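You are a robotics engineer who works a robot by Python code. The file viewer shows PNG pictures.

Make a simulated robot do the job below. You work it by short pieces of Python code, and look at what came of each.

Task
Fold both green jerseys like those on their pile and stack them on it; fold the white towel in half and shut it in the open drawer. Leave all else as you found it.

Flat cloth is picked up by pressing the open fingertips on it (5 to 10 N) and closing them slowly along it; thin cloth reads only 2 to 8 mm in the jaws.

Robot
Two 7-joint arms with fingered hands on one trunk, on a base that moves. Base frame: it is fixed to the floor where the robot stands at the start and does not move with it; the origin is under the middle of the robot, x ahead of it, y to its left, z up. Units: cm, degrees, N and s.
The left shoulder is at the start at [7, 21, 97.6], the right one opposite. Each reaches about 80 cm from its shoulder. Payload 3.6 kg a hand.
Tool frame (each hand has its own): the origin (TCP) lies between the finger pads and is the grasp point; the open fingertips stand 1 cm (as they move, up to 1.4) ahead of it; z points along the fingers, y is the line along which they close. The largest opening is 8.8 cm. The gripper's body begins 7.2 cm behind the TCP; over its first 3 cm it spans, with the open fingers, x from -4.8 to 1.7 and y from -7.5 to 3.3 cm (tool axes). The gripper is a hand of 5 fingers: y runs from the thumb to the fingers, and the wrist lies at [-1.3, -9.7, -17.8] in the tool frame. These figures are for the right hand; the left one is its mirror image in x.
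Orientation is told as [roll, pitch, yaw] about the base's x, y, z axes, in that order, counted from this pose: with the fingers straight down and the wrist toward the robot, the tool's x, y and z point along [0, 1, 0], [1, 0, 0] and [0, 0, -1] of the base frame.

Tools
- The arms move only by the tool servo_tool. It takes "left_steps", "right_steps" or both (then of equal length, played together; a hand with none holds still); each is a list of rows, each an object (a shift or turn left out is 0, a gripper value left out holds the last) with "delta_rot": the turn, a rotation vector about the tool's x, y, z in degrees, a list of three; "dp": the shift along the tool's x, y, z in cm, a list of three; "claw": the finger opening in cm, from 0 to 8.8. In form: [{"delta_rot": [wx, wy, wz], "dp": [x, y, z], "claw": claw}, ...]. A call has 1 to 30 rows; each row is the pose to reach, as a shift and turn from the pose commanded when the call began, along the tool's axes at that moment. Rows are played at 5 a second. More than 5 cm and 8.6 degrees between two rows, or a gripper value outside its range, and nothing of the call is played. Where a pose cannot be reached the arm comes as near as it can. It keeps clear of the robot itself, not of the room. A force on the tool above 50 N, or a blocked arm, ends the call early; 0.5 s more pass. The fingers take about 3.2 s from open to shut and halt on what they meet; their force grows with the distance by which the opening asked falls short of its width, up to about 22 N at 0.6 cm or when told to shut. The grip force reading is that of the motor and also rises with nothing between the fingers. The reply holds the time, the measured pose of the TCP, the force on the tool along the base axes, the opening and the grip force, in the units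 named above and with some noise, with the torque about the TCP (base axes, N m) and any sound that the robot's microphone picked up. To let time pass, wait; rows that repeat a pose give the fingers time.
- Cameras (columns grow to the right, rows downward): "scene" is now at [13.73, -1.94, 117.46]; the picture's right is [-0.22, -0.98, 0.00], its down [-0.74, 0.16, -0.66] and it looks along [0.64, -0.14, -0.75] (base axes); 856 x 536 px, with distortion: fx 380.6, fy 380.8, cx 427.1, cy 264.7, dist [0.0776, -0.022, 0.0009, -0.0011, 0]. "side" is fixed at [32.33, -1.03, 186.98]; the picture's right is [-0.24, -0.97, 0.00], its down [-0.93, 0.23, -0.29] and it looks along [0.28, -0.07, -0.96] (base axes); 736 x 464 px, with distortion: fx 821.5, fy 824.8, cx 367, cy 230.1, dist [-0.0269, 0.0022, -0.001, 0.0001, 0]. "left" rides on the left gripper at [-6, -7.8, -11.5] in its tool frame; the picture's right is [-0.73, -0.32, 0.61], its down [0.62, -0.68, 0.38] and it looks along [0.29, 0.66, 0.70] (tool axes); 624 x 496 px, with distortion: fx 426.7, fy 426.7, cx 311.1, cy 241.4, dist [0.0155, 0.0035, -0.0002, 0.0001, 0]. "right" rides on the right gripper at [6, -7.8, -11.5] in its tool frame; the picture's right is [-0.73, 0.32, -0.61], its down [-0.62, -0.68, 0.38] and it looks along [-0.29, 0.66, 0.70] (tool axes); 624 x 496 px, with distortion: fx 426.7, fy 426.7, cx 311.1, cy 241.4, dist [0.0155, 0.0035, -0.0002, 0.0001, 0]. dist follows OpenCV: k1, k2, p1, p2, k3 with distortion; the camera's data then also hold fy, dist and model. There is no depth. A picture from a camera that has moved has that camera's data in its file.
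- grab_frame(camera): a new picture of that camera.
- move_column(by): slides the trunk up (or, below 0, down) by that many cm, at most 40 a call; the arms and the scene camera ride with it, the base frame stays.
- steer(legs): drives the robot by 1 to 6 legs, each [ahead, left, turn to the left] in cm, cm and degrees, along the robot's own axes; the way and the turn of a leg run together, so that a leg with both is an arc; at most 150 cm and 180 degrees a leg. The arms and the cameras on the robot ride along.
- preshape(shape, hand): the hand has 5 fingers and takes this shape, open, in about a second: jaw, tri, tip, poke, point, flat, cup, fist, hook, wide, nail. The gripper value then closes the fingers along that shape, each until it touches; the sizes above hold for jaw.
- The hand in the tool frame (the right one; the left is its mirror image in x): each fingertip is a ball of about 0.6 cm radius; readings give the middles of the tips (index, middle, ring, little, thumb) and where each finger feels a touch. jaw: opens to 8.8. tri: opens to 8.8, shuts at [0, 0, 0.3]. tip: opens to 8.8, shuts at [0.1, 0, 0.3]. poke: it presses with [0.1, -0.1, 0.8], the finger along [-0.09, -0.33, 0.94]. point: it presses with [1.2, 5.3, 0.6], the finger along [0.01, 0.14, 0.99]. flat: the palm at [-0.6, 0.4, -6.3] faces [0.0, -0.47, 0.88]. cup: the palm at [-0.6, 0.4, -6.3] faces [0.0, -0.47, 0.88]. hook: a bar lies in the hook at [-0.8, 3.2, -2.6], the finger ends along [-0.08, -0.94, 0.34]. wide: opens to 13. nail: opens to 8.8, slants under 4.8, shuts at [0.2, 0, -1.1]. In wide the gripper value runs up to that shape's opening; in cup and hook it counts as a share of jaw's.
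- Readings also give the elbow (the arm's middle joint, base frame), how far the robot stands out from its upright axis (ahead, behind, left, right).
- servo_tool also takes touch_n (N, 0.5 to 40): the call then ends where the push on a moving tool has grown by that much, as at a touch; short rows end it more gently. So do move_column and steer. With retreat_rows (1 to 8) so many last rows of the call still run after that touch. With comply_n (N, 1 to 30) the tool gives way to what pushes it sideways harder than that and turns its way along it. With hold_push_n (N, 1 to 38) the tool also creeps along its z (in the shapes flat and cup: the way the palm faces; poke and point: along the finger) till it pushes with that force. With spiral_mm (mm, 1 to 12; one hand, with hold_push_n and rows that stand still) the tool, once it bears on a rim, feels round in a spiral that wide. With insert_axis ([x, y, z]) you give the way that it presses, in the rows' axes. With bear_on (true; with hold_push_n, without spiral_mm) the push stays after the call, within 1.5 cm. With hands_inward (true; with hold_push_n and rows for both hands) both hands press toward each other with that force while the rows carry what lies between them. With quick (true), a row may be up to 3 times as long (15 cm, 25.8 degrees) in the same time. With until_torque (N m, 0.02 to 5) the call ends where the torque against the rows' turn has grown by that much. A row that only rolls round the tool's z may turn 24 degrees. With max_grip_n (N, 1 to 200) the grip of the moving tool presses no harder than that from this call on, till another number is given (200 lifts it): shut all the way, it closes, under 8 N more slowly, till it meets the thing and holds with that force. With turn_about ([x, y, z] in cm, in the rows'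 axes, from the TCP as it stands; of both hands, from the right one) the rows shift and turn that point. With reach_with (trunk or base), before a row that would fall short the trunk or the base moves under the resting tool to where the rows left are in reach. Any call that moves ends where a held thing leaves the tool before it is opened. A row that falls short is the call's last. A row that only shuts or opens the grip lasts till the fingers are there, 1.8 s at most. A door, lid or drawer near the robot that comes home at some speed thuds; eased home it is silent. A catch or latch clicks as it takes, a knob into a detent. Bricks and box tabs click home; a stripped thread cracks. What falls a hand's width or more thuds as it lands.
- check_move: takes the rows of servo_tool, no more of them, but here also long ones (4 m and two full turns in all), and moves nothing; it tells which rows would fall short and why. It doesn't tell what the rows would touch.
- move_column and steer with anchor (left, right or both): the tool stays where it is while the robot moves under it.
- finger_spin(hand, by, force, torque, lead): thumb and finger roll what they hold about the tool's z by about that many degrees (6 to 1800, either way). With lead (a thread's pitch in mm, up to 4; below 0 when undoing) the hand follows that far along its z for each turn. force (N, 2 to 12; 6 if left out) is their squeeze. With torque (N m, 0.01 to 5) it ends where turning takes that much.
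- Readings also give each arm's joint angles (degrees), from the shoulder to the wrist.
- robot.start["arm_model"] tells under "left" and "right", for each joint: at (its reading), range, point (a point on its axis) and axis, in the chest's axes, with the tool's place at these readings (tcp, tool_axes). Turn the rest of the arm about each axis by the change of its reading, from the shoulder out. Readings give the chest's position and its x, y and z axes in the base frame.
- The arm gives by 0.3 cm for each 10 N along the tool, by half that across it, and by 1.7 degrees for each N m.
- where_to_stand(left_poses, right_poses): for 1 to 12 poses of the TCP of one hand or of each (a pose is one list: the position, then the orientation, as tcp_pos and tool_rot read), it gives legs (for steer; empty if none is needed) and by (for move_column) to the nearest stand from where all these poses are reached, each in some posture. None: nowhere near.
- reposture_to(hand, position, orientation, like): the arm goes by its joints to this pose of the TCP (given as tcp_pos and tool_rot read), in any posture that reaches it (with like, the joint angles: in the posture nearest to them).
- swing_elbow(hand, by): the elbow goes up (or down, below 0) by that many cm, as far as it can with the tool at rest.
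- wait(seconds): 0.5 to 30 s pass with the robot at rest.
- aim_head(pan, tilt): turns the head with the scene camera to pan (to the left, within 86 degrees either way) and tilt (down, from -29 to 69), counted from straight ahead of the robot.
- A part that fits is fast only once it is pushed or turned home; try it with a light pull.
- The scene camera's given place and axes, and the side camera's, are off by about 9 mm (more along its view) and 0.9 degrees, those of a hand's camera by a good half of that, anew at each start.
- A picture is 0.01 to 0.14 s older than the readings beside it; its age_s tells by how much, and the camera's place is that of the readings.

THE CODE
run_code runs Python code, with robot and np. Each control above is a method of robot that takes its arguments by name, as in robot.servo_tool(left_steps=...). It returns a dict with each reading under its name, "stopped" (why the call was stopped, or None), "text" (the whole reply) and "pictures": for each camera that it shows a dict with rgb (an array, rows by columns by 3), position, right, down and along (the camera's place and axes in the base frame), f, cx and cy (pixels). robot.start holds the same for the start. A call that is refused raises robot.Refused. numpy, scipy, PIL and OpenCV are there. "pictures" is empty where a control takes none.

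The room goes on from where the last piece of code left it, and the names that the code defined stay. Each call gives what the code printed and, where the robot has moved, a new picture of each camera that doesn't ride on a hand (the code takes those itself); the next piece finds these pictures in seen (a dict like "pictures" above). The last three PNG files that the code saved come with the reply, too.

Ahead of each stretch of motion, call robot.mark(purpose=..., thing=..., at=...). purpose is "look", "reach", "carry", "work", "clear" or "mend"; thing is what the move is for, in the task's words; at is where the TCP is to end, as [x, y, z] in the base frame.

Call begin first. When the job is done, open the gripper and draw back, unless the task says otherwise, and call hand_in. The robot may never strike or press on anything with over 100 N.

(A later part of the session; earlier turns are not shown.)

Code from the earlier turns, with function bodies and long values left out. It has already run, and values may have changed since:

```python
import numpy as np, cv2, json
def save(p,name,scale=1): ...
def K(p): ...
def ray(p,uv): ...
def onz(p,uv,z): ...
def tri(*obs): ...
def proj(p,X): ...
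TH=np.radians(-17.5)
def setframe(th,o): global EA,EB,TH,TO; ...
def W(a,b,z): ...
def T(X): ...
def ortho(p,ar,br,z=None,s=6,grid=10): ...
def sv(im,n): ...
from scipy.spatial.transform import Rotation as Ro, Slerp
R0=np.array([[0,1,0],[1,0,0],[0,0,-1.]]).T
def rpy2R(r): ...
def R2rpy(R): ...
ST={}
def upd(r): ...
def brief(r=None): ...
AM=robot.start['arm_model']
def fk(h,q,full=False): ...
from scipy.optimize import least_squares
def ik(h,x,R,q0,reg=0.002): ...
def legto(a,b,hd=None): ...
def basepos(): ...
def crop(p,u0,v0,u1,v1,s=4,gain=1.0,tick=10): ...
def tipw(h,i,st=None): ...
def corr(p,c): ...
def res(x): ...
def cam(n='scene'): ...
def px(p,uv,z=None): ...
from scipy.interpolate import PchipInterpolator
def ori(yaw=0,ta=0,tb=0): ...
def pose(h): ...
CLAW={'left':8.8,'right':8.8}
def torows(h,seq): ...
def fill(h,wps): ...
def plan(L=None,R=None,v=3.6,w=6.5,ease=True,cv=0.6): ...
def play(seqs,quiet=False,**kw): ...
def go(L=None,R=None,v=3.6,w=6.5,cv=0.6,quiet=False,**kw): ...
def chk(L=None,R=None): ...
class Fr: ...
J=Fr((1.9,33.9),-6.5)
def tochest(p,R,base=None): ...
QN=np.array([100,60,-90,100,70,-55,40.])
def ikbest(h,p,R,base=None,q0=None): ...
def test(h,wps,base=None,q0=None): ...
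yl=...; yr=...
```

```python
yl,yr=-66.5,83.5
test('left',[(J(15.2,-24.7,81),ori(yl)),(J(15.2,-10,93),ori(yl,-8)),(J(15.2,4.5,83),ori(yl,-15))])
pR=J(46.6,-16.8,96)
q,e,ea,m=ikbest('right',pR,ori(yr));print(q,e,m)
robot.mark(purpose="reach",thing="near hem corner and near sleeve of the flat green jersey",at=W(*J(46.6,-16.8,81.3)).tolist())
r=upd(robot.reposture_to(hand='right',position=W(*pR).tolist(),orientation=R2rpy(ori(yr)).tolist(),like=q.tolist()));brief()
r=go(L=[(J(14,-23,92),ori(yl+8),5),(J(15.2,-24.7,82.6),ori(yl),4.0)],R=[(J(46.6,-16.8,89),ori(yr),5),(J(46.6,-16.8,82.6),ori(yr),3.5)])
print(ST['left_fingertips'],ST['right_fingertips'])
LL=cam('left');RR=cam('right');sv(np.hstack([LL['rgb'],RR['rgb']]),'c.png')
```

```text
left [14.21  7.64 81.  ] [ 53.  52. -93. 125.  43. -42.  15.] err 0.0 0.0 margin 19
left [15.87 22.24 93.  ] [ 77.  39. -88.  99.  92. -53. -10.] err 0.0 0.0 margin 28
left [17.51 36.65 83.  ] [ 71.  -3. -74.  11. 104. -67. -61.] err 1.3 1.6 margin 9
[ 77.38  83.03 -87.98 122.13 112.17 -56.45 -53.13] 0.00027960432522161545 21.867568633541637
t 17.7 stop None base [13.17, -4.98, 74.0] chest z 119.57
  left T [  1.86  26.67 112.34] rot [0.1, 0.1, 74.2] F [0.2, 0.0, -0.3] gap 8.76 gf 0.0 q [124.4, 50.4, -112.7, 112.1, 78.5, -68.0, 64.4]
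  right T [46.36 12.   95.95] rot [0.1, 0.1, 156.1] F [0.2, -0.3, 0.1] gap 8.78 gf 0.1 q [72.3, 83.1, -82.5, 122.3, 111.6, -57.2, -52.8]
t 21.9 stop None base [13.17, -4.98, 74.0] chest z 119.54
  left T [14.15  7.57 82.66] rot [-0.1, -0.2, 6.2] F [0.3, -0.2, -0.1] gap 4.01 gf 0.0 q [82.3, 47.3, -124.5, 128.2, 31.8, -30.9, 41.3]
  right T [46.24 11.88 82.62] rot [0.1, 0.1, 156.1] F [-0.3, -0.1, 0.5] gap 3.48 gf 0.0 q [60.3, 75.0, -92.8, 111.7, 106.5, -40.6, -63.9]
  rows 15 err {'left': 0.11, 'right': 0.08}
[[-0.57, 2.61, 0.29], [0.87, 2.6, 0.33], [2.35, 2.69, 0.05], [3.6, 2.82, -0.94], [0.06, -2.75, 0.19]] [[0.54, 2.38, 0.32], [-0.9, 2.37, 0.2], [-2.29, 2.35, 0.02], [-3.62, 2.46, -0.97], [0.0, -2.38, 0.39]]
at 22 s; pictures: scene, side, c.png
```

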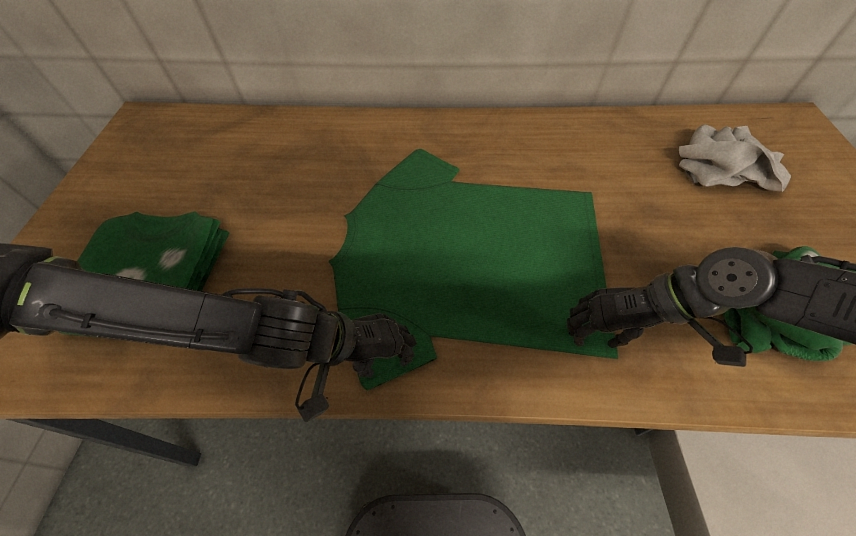

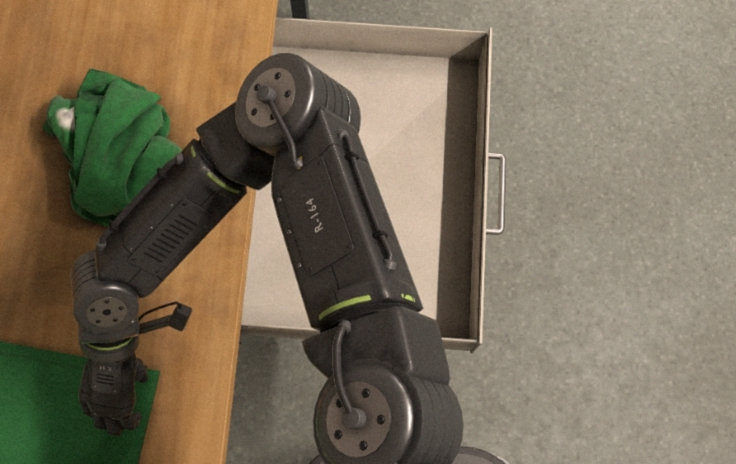

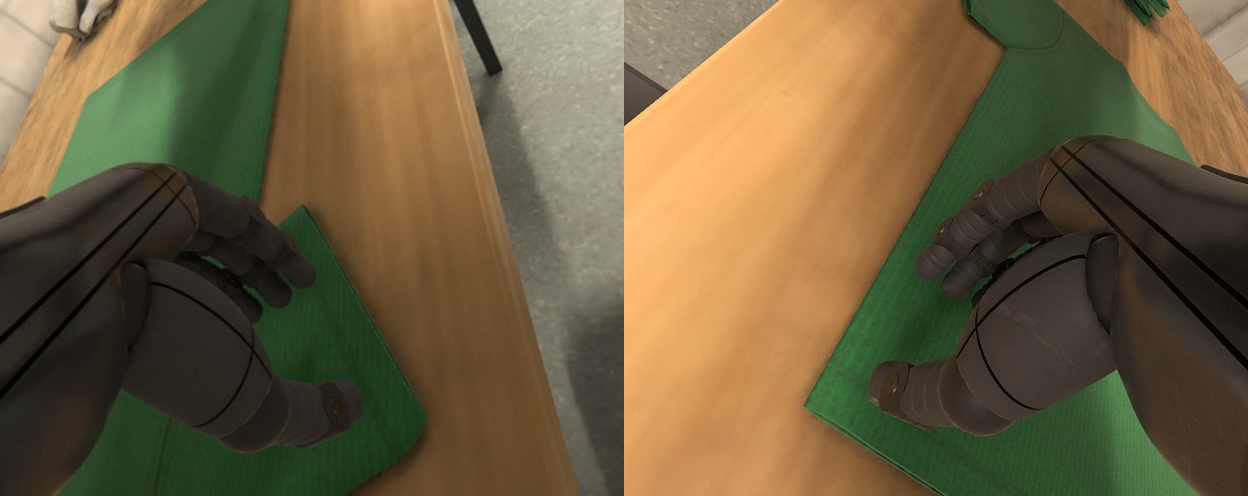

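```python
S5=cam('scene')
def hands(n='c.png',s=1):
    global LL,RR
    LL=cam('left');RR=cam('right');im=np.hstack([LL['rgb'],RR['rgb']])
    sv(cv2.resize(im,None,fx=s,fy=s,interpolation=cv2.INTER_CUBIC),n)
def press(hs,f=6,n=6):
    return upd(robot.servo_tool(**{h+'_steps':[{'dp':[0,0,0]}]*n for h in hs},hold_push_n=f))
def pinch(sh,f=6,pre=6,n=9,post=2):
    # sh: {hand: share}; +1 keeps the fingers still, -1 keeps the thumb still, 0 symmetric
    kw={}
    for h,k in sh.items():
        c0=CLAW[h];rows=[{'dp':[0,0,0]}]*pre
        for i in range(1,n+1): rows=rows+[{'dp':[0,round(k*c0/2*i/n,3),0],'claw':round(c0*(1-i/n),2)}]
        rows=rows+[rows[-1]]*post;kw[h+'_steps']=rows;CLAW[h]=0.
    r=upd(robot.servo_tool(**kw,hold_push_n=f));brief();return r
robot.mark(purpose="reach",thing="near hem corner and near sleeve of the flat green jersey",at=W(*J(45,-16.8,81.1)).tolist())
r=pinch({'left':0,'right':1},pre=7)
print(r['text']);hands()
```

```text
t 25.9 stop stopped in row 18 (right hand): the held thing left the tool; the commanded pose is now the measured one base [13.18, -4.97, 74.0] chest z 119.53
  left T [14.22  7.59 81.19] rot [0.1, 0.0, 6.1] F [1.4, 0.2, 4.3] gap 0.0 gf 0.2 q [79.4, 46.5, -123.8, 126.1, 29.8, -30.6, 41.4]
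  right T [44.45 12.09 81.11] rot [0.1, 0.0, 156.1] F [-0.4, 0.4, 4.6] gap 0.0 gf 0.0 q [58.9, 71.6, -93.3, 110.6, 103.5, -38.3, -61.0]
t: 25.9
left_tcp_pos: [15.84, 29.96, 81.19]
left_tool_rot: [0.1, 0.0, 6.1]
left_wrist_force: [1.4, 0.2, 4.3]
left_mean force: [0.5, -0.07, 7.03]
left_torque: [0.02, -0.05, -0.01]
left_finger_gap: 0.0
left_gripper_force: 0.2
left_shape: jaw
left_fingertips: [[-0.48, 0.5, 0.38], [0.93, 0.42, 0.38], [2.33, -0.18, 0.07], [3.6, 0.1, -1.0], [0.07, -0.31, 0.35]]
left_joint angles: [79.4, 46.5, -123.8, 126.1, 29.8, -30.6, 41.4]
left_elbow: [-18.9, 34.6, 113.8]
right_tcp_pos: [46.03, 25.16, 81.11]
right_tool_rot: [0.1, 0.0, 156.1]
right_wrist_force: [-0.4, 0.4, 4.6]
right_mean force: [0.43, -0.84, 3.4]
right_torque: [-0.02, 0.04, 0.03]
right_finger_gap: 0.0
right_gripper_force: 0.0
right_shape: jaw
right_fingertips: [[0.45, 0.61, 0.31], [-0.89, 0.41, 0.26], [-2.33, -0.06, 0.1], [-3.63, 0.11, -0.94], [-0.08, -0.31, 0.17]]
right_joint angles: [58.9, 71.6, -93.3, 110.6, 103.5, -38.3, -61.0]
right_elbow: [65.3, -1.4, 113.0]
left joints allow a turn about the tool's z of: [20.0, -50.0]
right joints allow a turn about the tool's z of: [20.0, -170.0]
trunk travel left (down, up): [-73.1, 20.9]
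robot x, y, heading: [13.18, -4.97, 74.0]
stands out: [43.0, 27.0, 49.0, 56.0]
chest position: [13.25, -4.68, 119.53]
chest axes: [[0.2737, 0.9618, -0.0017], [-0.9618, 0.2737, 0.0005], [0.0009, 0.0015, 1.0]]
head pan, tilt: [0.0, 55.0]
stopped in row 18 (right hand): the held thing left the tool; the commanded pose is now the measured one
at 26 s; pictures: scene, side, c.png
```

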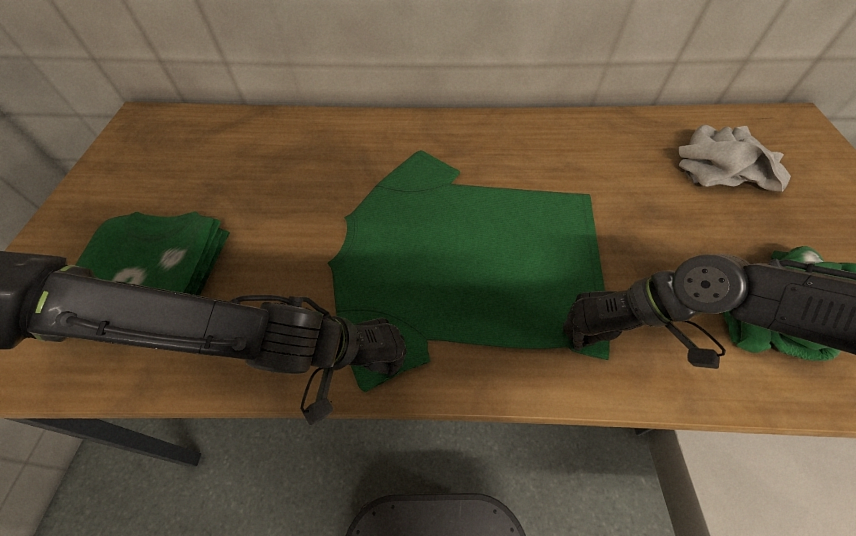

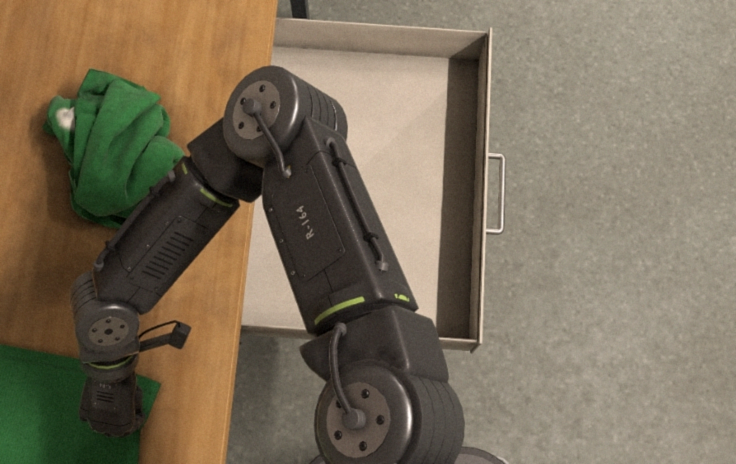

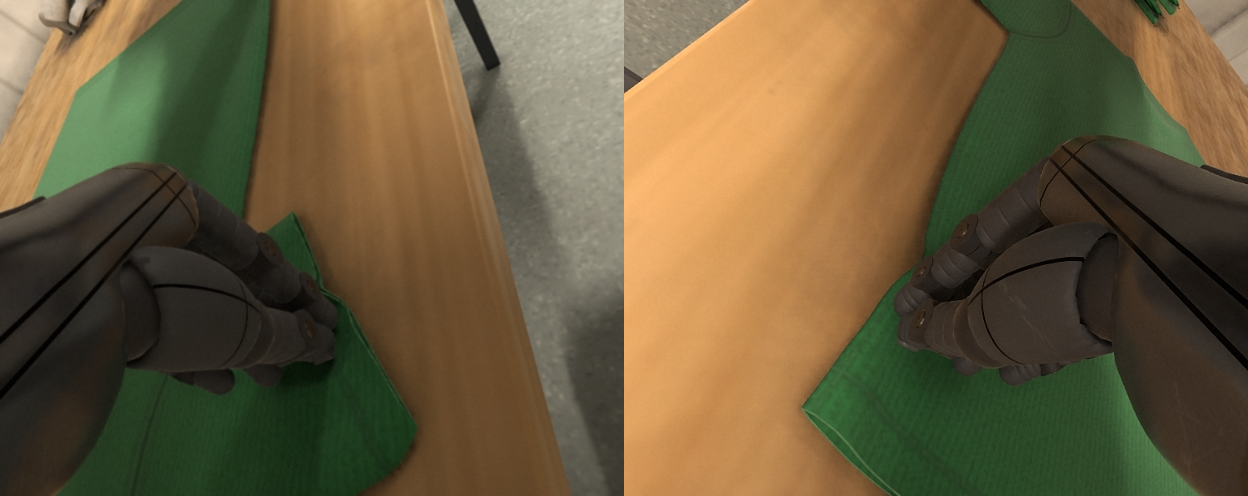

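```python
robot.mark(purpose="work",thing="fold the near side of the flat green jersey",at=W(*J(15.2,4.5,83)).tolist())
pl,_=pose('left');pr,_=pose('right')
r=go(L=[(pl+[0,.5,3.5],ori(yl))],R=[(pr+[0,.4,2.5],ori(yr))],v=1.2)
print(r['text'][:900]);hands(s=1.4)
```

```text
t 28.2 stop None base [13.17, -4.98, 74.0] chest z 119.54
  left T [14.23  8.1  84.54] rot [0.1, 0.1, 6.1] F [0.4, -0.3, -0.9] gap 0.0 gf 2.6 q [86.0, 47.4, -124.4, 129.8, 36.5, -31.8, 39.6]
  right T [44.48 12.5  83.47] rot [0.1, 0.1, 156.1] F [-0.1, 0.0, -0.5] gap 0.0 gf 3.3 q [61.0, 73.1, -91.6, 112.9, 103.6, -41.3, -58.7]
  rows 5 err {'left': 0.15, 'right': 0.14}
t: 28.2
left_tcp_pos: [16.01, 30.44, 84.54]
left_tool_rot: [0.1, 0.1, 6.1]
left_wrist_force: [0.4, -0.3, -0.9]
left_torque: [0.03, -0.01, 0.0]
left_finger_gap: 0.0
left_gripper_force: 2.6
left_shape: jaw
left_fingertips: [[-0.58, 0.27, 0.28], [1.1, 0.07, 0.26], [2.32, 0.19, -0.08], [3.52, 0.44, -1.01], [0.12, -0.21, 0.17]]
left_joint angles: [86.0, 47.4, -124.4, 129.8, 36.5, -31.8, 39.6]
left_elbow: [-19.2, 34.9, 116.3]
right_tcp_pos: [46.18, 25.55, 83.47]
right_tool_rot: [0.1, 0.1, 156.1]
right_wrist_force: [-0.1, 0.0, -0.5]
right_torque: [0.0, 0.02, -0.02]
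right_finger_gap: 0.0
right_gripper_force: 3.3
right_shape: jaw
right_fingertips: [[0.73, 0.24, 0.34], [-1.0, 0.12, 0.25], [-2.31, 0.13, 0.11], [-3.53, 0.4, -0.99], [-0.06, -0.07, -0.03]]
right_joint angles: [61.0, 73.1, -91.6, 112.9, 103.6, -41.3, -58.7]
right_elbow: [65.5, -1.9, 113.8]
left joints allow a turn about the tool's z of
at 29 s; pictures: scene, side, c.png
```

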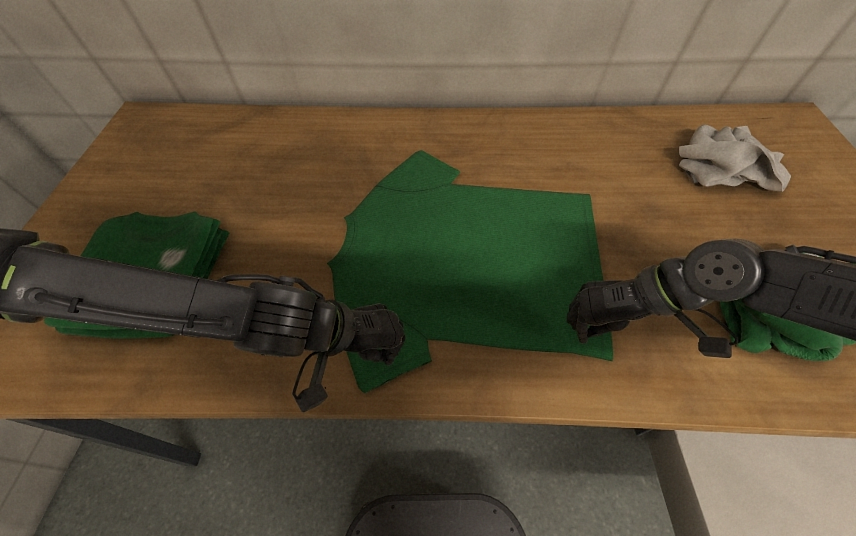

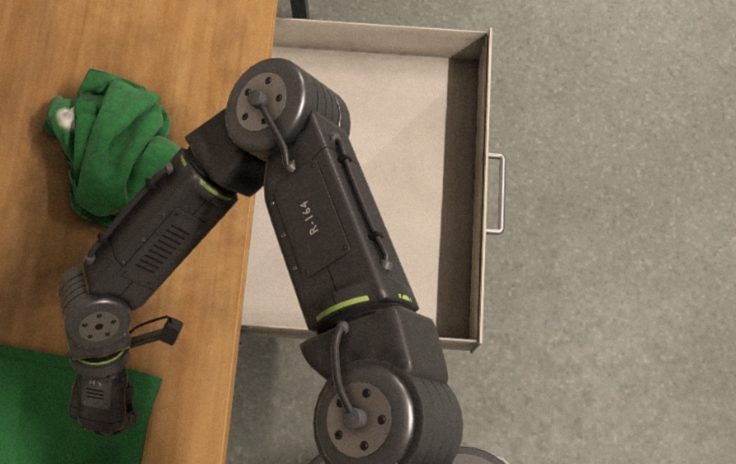

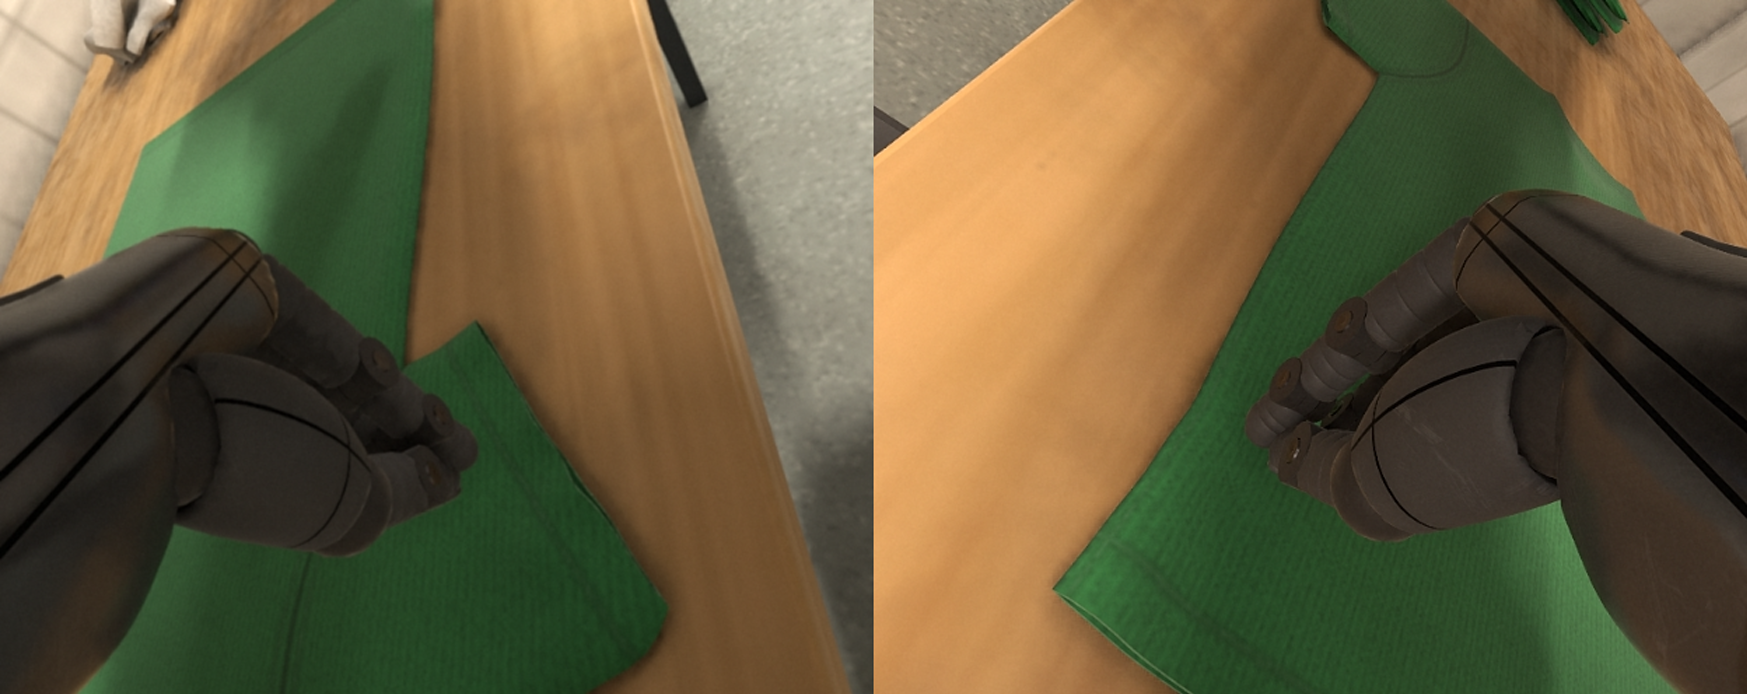

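```python
su=px(LL,(667/1.4,612/1.4));sl=px(LL,(476/1.4,322/1.4));hc=px(RR,(1053/1.4-624,589/1.4));hs=px(RR,(1203/1.4-624,385/1.4))
print(su,sl,hc,hs,J.inv(su),J.inv(sl),J.inv(hc),J.inv(hs))
d=(sl-su)/np.linalg.norm(sl-su);nn=np.array([-d[1],d[0],0]);print(np.degrees(np.arctan2(d[1],d[0])))
pl=su+d*5.2+nn*1.8;pl[2]=82.0
sc=J.inv(hc);pr=J(sc[0]-5.4,sc[1]+1.9,82.0)
robot.mark(purpose="mend",thing="grip the near sleeve and hem corner of the flat jersey anew",at=W(*pr).tolist())
go(L=[(np.r_[pl[:2],84],ori(yl),7),(pl,None,7)],R=[(np.r_[pr[:2],83.5],ori(yr),7),(pr,None,7)],v=1.5,cv=.9)
r=press(['left','right'],8,6);brief();print(ST['left_fingertips'],ST['right_fingertips']);print([ (k,v) for k,v in r.items() if 'touch' in k])
hands('a.png')
r=pinch({'left':0,'right':0.6},f=8,pre=0,n=22,post=4)
print(r['text'][:1200]);hands(s=1.4)
```

```text
[10.83  4.4  80.3 ] [20.88  9.44 80.3 ] [48.92  9.6  80.3 ] [42.41 10.88 80.3 ] [ 12.21 -28.3 ] [ 21.63 -22.15] [ 49.47 -18.82] [ 42.86 -18.28]
26.657256363257673
t 32.9 stop None base [13.17, -4.98, 74.0] chest z 119.54
  left T [14.65  8.27 82.01] rot [-0.2, -0.4, 6.1] F [-0.1, 0.6, -0.2] gap 7.08 gf 0.1 q [80.7, 46.0, -123.1, 125.9, 32.7, -30.4, 40.2]
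  right T [43.82 12.09 81.97] rot [0.1, 0.1, 156.1] F [-0.3, -0.3, 0.5] gap 7.15 gf 0.1 q [59.2, 71.7, -92.2, 112.3, 101.7, -39.2, -58.0]
  rows 12 err {'left': 0.07, 'right': 0.06}
t 34.3 stop None base [13.17, -4.98, 74.0] chest z 119.57
  left T [14.68  8.32 81.07] rot [0.0, -0.5, 6.1] F [0.1, 0.7, 10.3] gap 7.08 gf 0.0 q [78.8, 45.6, -122.7, 124.2, 31.3, -29.8, 40.2]
  right T [43.77 12.04 81.08] rot [-0.1, -0.2, 156.1] F [0.8, 0.2, 7.5] gap 7.1 gf 0.0 q [57.9, 70.8, -92.3, 111.0, 102.0, -38.0, -59.4]
[[-0.54, 4.13, 0.34], [0.94, 4.11, 0.25], [2.34, 4.08, 0.02], [3.62, 4.09, -1.3], [-0.02, -4.19, 0.34]] [[0.57, 4.05, 0.4], [-0.95, 4.09, 0.34], [-2.26, 4.07, 0.01], [-3.61, 4.07, -1.14], [0.0, -4.18, 0.3]]
[]
t 42.4 stop None base [13.17, -4.98, 74.0] chest z 119.54
  left T [14.8   8.29 81.05] rot [-0.1, -0.8, 6.0] F [1.7, -1.8, 9.0] gap 0.91 gf 21.8 q [78.6, 45.6, -122.5, 124.1, 31.3, -29.5, 40.0]
  right T [41.67 12.31 81.06] rot [0.0, -0.1, 156.1] F [-0.6, 0.4, 7.4] gap 0.84 gf 21.4 q [58.4, 68.0, -92.5, 111.7, 97.9, -37.6, -53.7]
t: 42.4
left_tcp_pos: [16.61, 30.46, 81.05]
left_tool_rot: [-0.1, -0.8, 6.0]
left_wrist_force: [1.7, -1.8, 9.0]
left_mean force: [1.87, -1.26, 8.42]
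left_torque: [0.09, -0.15, 0.0]
left_finger_gap: 0.91
left_gripper_force: 21.8
left_shape: jaw
left_fingertips: [[-0.38, 1.19, 0.29], [0.91, 1.26, 0.28], [2.34, 0.72, -0.02], [3.58, 0.84, -0.95], [0.03, -0.24, -0.01]]
left_joint angles: [78.6, 45.6, -122.5, 124.1, 31.3, -29.5, 40.0]
left_elbow: [-18.4, 34.7, 113.4]
right_tcp_pos: [43.44, 26.21, 81.06]
right_tool_rot: [0.0, -0.1, 156.1]
right_wrist_force: [-0.6, 0.4, 7.4]
right_mean force: [-0.13, 0.79, 8.73]
right_torque: [0.05, 0.1, 0.01]
right_finger_gap: 0.84
right_gripper_force: 21.4
right_shape: jaw
right_fingertips: [[0.75, 1.1, 0.26], [-0.88, 1.01, 0.24], [-2.25, 0.6, 0.09], [-3.61, 0.78, -1.02], [0.1, -0.18, -0.03]]
right_joint angles: [58.4, 68.0, -92.5, 111.7, 97.9, -37.6, -53.7]
right_elbow: [64.9, 0.2, 112.0]
left joints allow a turn about the tool's z of: [20.0, -50.0]
right joints allow a turn about the tool's z of: [20.0, -180.0]
trunk travel left (down, up): [-73.1, 20.9]
robot x, y, heading: [13.17, -4.98, 74.0]
stands out: [44.0, 27.0, 49.0, 55.0]
chest position: [13.
at 42 s; pictures: scene, side, a.png, c.png
```

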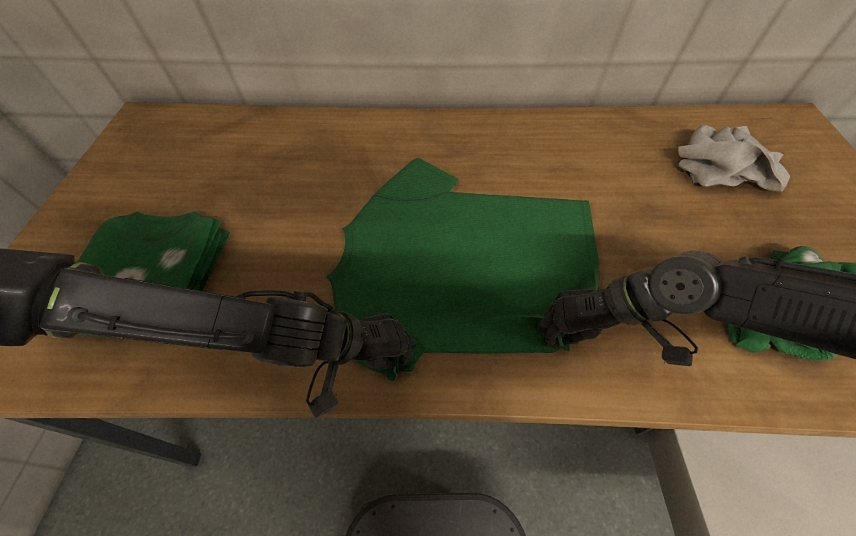

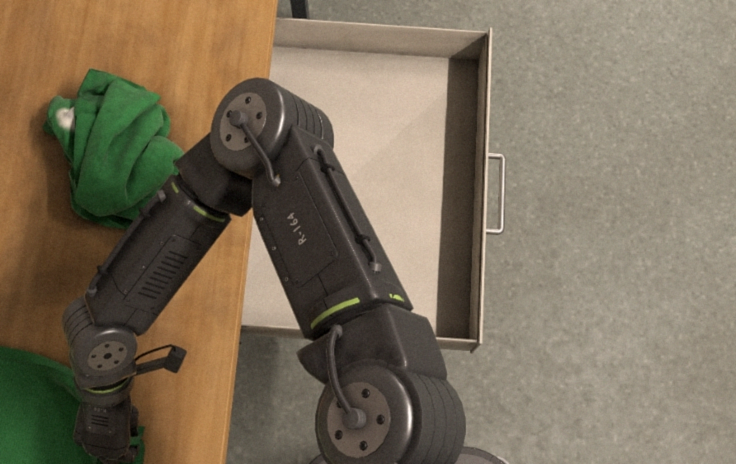

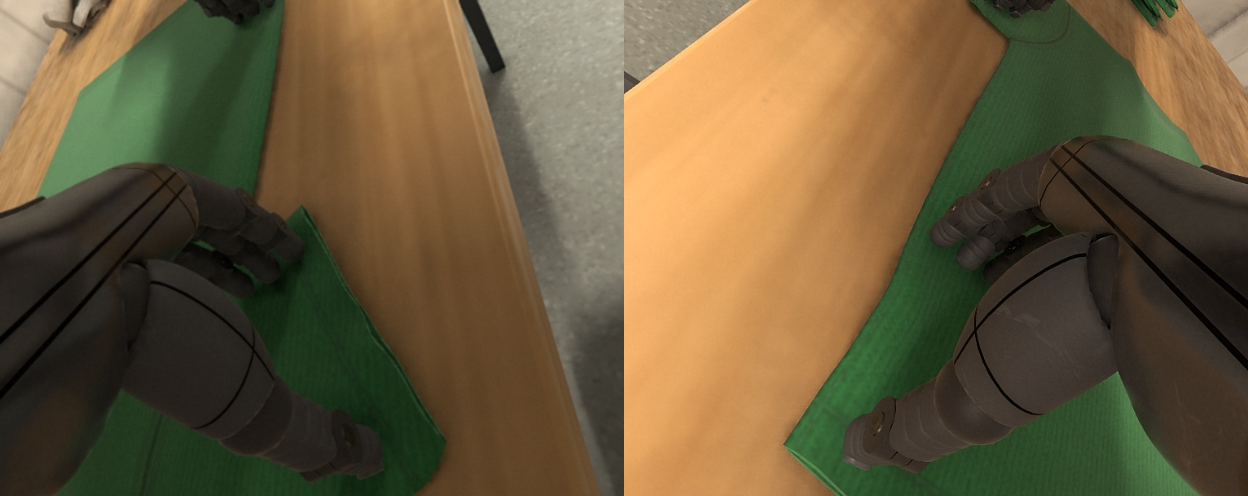

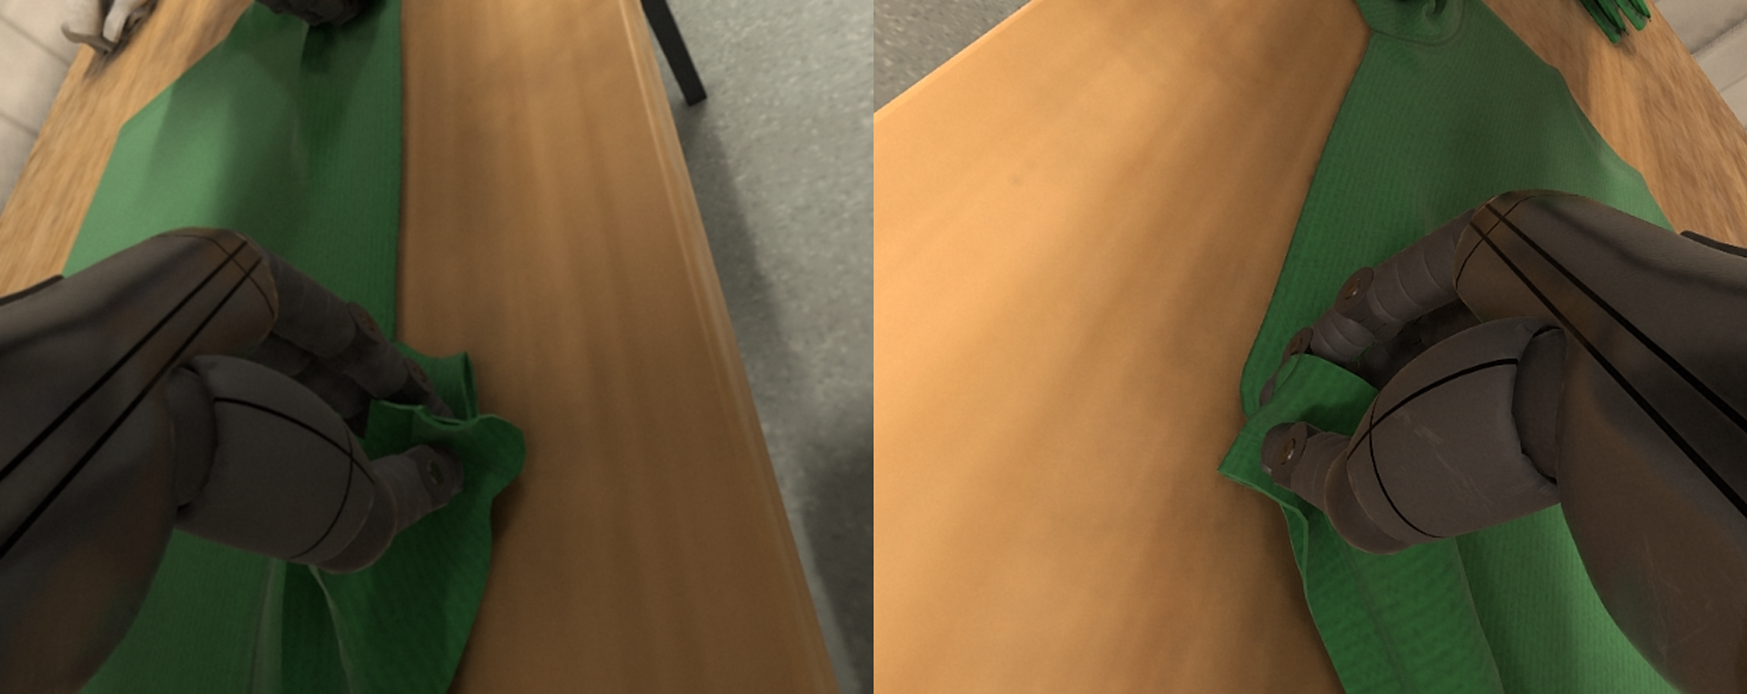

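```python
S=cam();sv(ortho(S,(-10,70),(-5,70),z=80.3,s=14,grid=5)*1,'a.png')
```

```text
at 42 s; pictures: a.png
```

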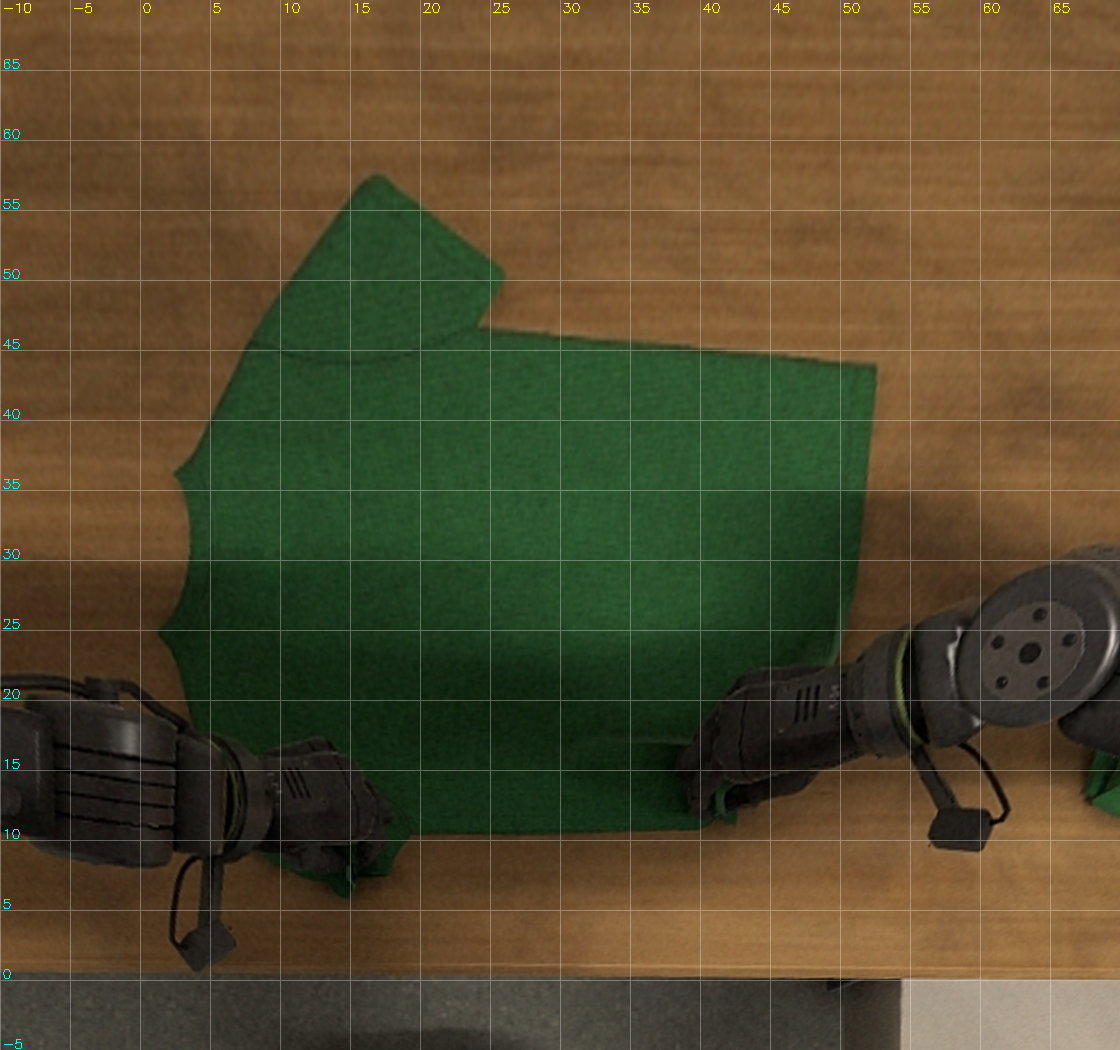

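```python
J=Fr((1.85,30.5),-5.5)
robot.mark(purpose="work",thing="fold the near side of the flat green jersey",at=W(*J(15.8,2.5,83)).tolist())
L=[(J(15.1,-19,87),ori(-68,-3)),(J(15.4,-11,92),ori(-74,-8)),(J(15.6,-2.5,89.5),ori(-80,-14)),(J(15.8,2.6,83.3),ori(-85,-18))]
R=[(J(41.6,-14,84),ori(84,-3)),(J(42.2,-10.5,86.5),ori(84,-10)),(J(42.6,-6,85.8),ori(84,-18)),(J(43,-3.3,83),ori(84,-25))]
chk(L,R)
go(L,R,v=1.8,w=4)
S=cam();sv(ortho(S,(-10,70),(-5,70),z=80.3,s=14,grid=5),'a.png');hands(s=1.4)
```

```text
left hand would fall short: row 4 (row 4: the arm is stretched; short by 1.0 cm and 1.0 degrees; the last pose is in reach with the trunk moved by -5.0 cm; with reach_with the robot looks for a place from which the rows are in reach)
left fingertips at the last pose, as now bent (base frame): [[27.4, 51.1, 82.7], [27.8, 52.3, 82.3], [27.6, 53.8, 82.1], [28.1, 55.2, 82.7], [26.3, 51.8, 82.9]]
right fingertips at the last pose, as now bent (base frame): [[48.0, 35.4, 82.7], [48.6, 36.7, 82.0], [49.6, 37.7, 81.6], [50.0, 39.3, 82.1], [49.4, 35.5, 82.8]]
t 47.0 stop None base [13.17, -4.98, 74.0] chest z 119.51
  left T [17.79 31.19 83.84] rot [-17.7, 2.3, -12.5] F [1.3, -1.5, -0.5] gap 0.77 gf 21.5 q [73.3, -2.5, -104.1, 12.6, 138.7, -77.3, -76.0]
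  right T [44.34 22.92 83.01] rot [24.3, 2.5, 156.8] F [-1.7, 0.9, 0.5] gap 0.62 gf 21.7 q [67.3, 43.8, -89.6, 62.6, 124.7, -75.6, -67.4]
  rows 21 err {'left': 0.66, 'right': 0.17}
at 47 s; pictures: scene, side, a.png, c.png
```

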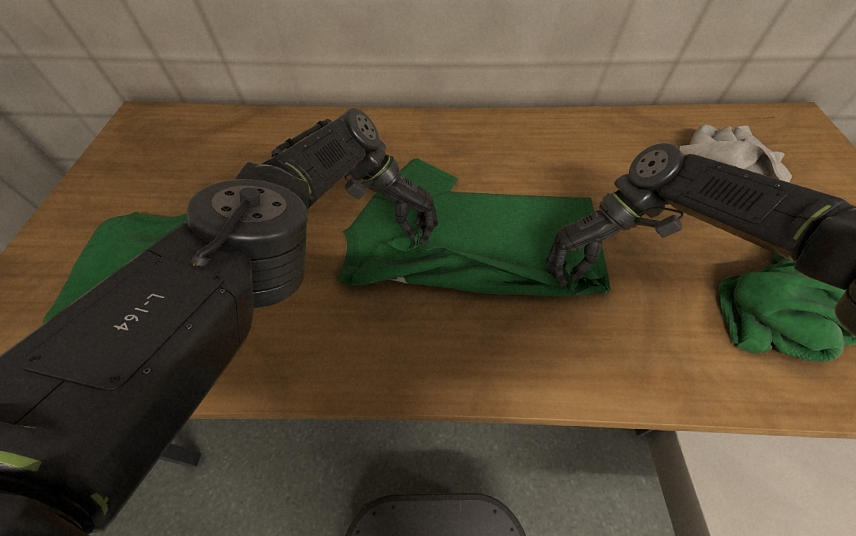

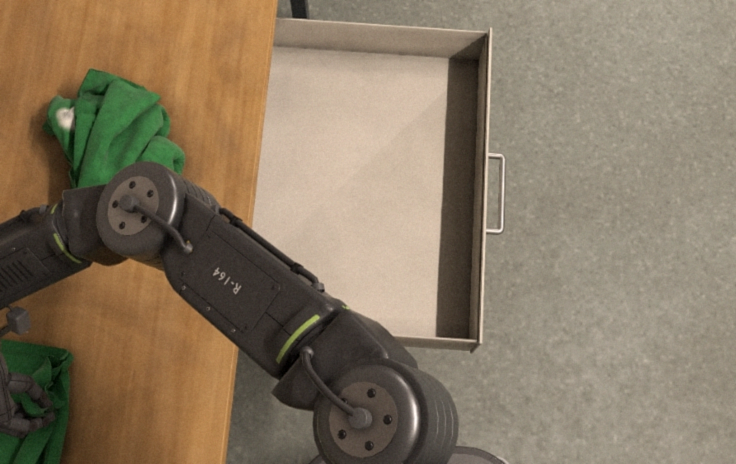

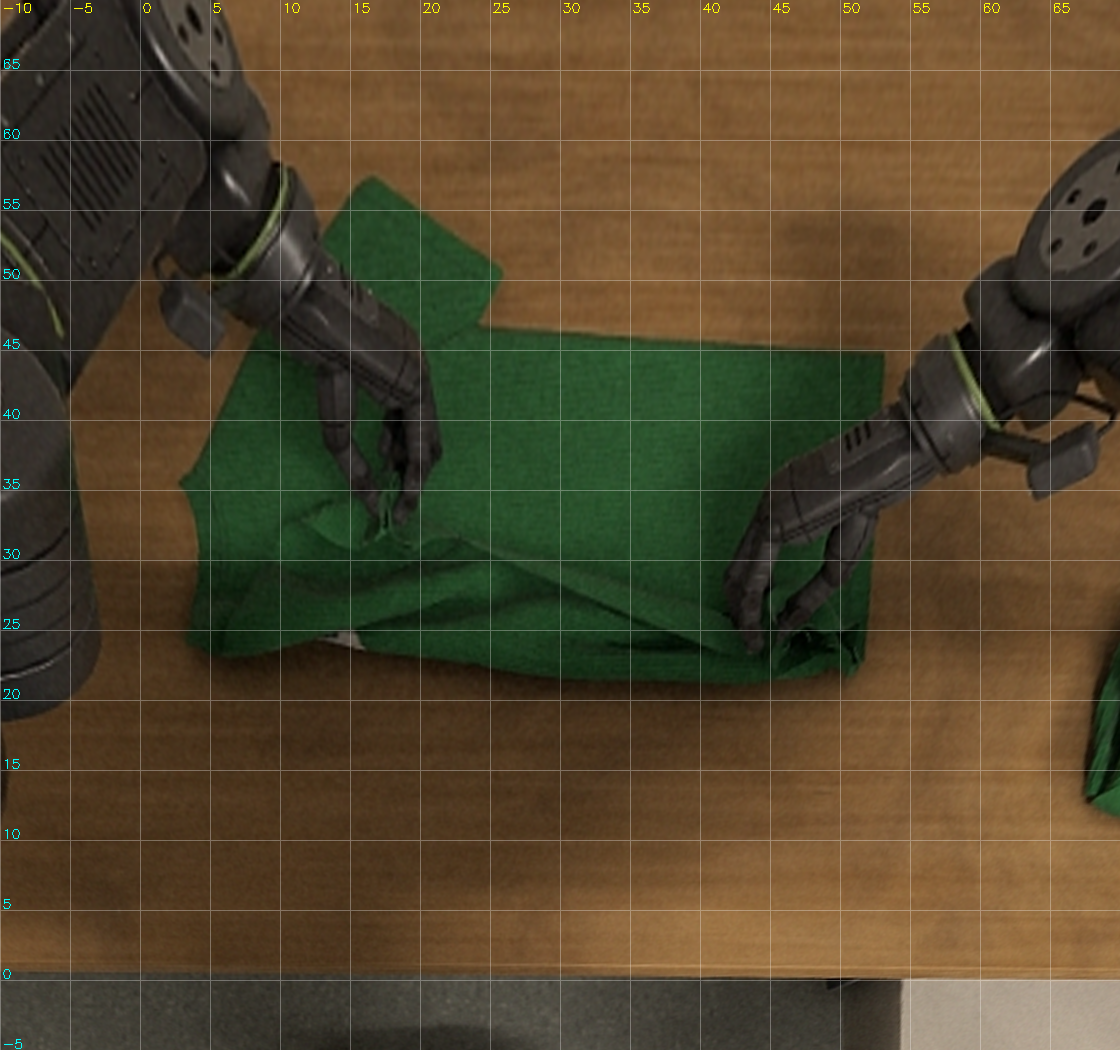

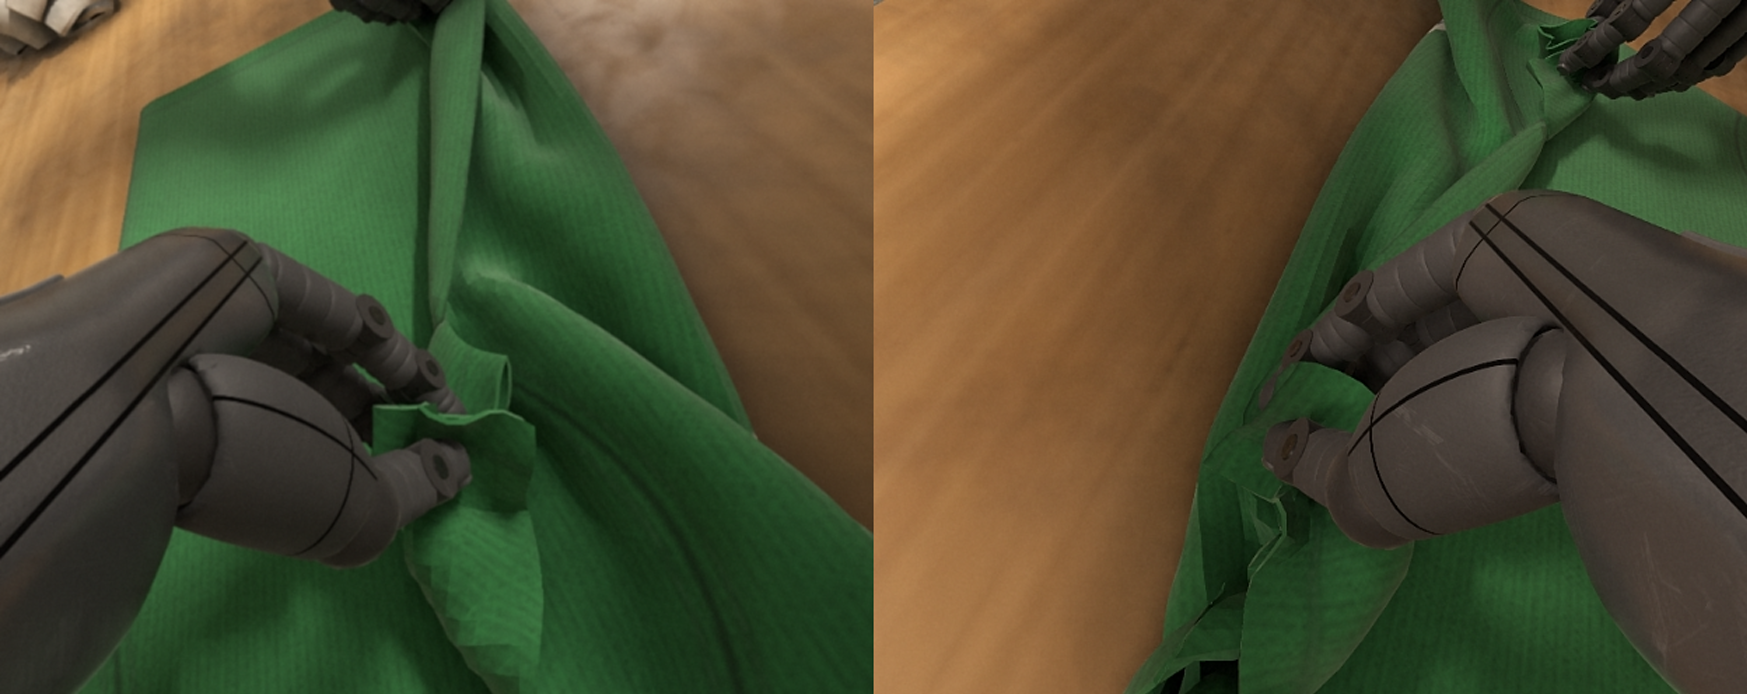

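```python
def sup(h,phi,psi,ang=0):
    # z inward along the fold line, rolled by phi about it, dipped by psi
    sg=1 if h=='left' else -1
    z=sg*EA;y=np.array([0,0,1.]);P=np.stack([np.cross(y,z),y,z],1)
    return Ro.from_euler('z',ang,degrees=True).as_matrix()@Ro.from_rotvec(EB*np.radians(sg*psi)).as_matrix()@Ro.from_rotvec(-EA*np.radians(phi)).as_matrix()@P
print(R2rpy(sup('left',0,90)),R2rpy(ori(-90)),R2rpy(sup('right',0,90)),R2rpy(ori(90)))
for h,p in(('left',J(15.8,1,85)),('right',J(44,-5,85))):
    test(h,[(p,sup(h,ph,ps,-5)) for ph,ps in((30,70),(50,50),(70,35),(90,25),(110,25),(130,25),(150,25))],q0=ST[h+'_joint angles'])
    test(h,[(p,sup(h,ph,ps,-5+(20 if h=='left' else -20))) for ph,ps in((90,25),(110,25),(130,25),(150,25))],q0=ST[h+'_joint angles'])
```

```text
[  0.    0.  -17.5] [  0.    0.  -17.5] [  0.    0.  162.5] [  0.    0.  162.5]
left [17.67 29.98 85.  ] [ 61.  31. -81.  72. 117. -37. -51.] err 0.0 0.0 margin 44
left [17.67 29.98 85.  ] [ 40.  29. -54.  73. 111. -36. -40.] err 0.0 0.0 margin 45
left [17.67 29.98 85.  ] [ 31.  26. -43.  75. 106. -34. -20.] err 0.0 0.0 margin 47
left [17.67 29.98 85.  ] [ 28.  26. -41.  78.  95. -32.  11.] err 0.0 0.0 margin 49
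left [17.67 29.98 85.  ] [ 31.  28. -43.  83.  71. -38.  52.] err 0.0 0.0 margin 43
left [17.67 29.98 85.  ] [ 39.  30. -53.  84.  66. -46.  82.] err 0.0 0.0 margin 35
left [17.67 29.98 85.  ] [ 54.  32. -71.  80.  76. -51. 102.] err 0.0 0.0 margin 30
left [17.67 29.98 85.  ] [  61.   38. -103.   91.  139.   25.   10.] err 0.0 0.0 margin 25
left [17.67 29.98 85.  ] [  84.   30. -130.   95.  159.   31.   31.] err 0.0 0.0 margin 5
left [17.67 29.98 85.  ] [  96.   21. -146.   94.  163.   23.   61.] err 0.5 2.2 margin 1
left [17.67 29.98 85.  ] [  97.   19. -146.   87.  163.    4.   80.] err 1.0 5.2 margin 1
right [45.17 21.31 85.  ] [ 31.  67. -53.  97. 120. -36. -57.] err 0.0 0.0 margin 44
right [45.17 21.31 85.  ] [  2.  54. -18.  95. 121. -39. -48.] err 0.0 0.0 margin 42
right [45.17 21.31 85.  ] [ -6.  43.  -5.  94. 113. -41. -26.] err 0.0 0.0 margin 40
right [45.17 21.31 85.  ] [ -8.  41.  -2.  97. 104. -39.   2.] err 0.0 0.0 margin 42
right [45.17 21.31 85.  ] [ -8.  47.  -6. 103.  85. -39.  41.] err 0.0 0.0 margin 41
right [45.17 21.31 85.  ] [ -1.  55. -15. 106.  75. -44.  74.] err 0.0 0.0 margin 37
right [45.17 21.31 85.  ] [ 14.  63. -33. 105.  79. -50.  97.] err 0.0 0.0 margin 31
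right [45.17 21.31 85.  ] [  6.  69. -49. 109. 115.  17.  18.] err 0.0 0.0 margin 35
right [45.17 21.31 85.  ] [  59.   74. -106.  114.  145.   26.   20.] err 0.0 0.0 margin 19
right [45.17 21.31 85.  ] [  96.   67. -146.  116.  163.   25.   33.] err 0.1 0.3 margin 1
right [45.17 21.31 85.  ] [  95.   64. -146.  110.  163.   12.   52.] err 2.1 6.5 margin 1
at 47 s; pictures: none, as the robot has not moved
```

```python
J=Fr((2.3,29.8),-3.8)
robot.mark(purpose="mend",thing="straighten the near flap of the flat green jersey",at=W(*J(15.8,1.5,85)).tolist())
L=[(J(15.6,-5,90),sup('left',45,52,-4)),(J(15.4,-10,93),sup('left',85,30,-4))]
R=[(J(42.7,-8,85.5),sup('right',45,52,-4)),(J(43,-11,86.5),sup('right',85,30,-4))]
chk(L,R)
go(L,R,v=1.8,w=6)
print(T(ST['left_elbow']),T(ST['right_elbow']))
S=cam();sv(crop(S,300,130,680,380,3,1.5),'a.png');hands(s=1.4)
```

```text
every row is in reach
left fingertips at the last pose, as now bent (base frame): [[22.8, 40.3, 93.6], [22.0, 40.8, 92.2], [21.1, 40.6, 91.1], [19.7, 41.5, 90.5], [21.8, 39.3, 93.3]]
right fingertips at the last pose, as now bent (base frame): [[47.0, 30.0, 87.0], [47.8, 29.8, 85.7], [48.5, 29.1, 84.6], [50.0, 28.7, 83.9], [47.1, 28.7, 86.6]]
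t 51.6 stop None base [13.17, -4.98, 74.0] chest z 119.56
  left T [16.96 18.61 93.08] rot [-60.0, -4.6, 66.2] F [-0.4, 0.1, -0.4] gap 0.58 gf 21.9 q [70.9, 56.1, -106.5, 118.1, 147.2, 12.6, -11.5]
  right T [44.43 15.97 86.46] rot [59.7, -4.6, 71.1] F [-1.2, 1.9, -1.0] gap 0.46 gf 22.6 q [-13.9, 68.9, -22.2, 109.5, 157.3, -14.9, -41.1]
  rows 19 err {'left': 0.21, 'right': 0.06}
[-23.51  -2.59 112.4 ] [ 71.21 -18.34 107.2 ]
at 52 s; pictures: scene, side, a.png, c.png
```

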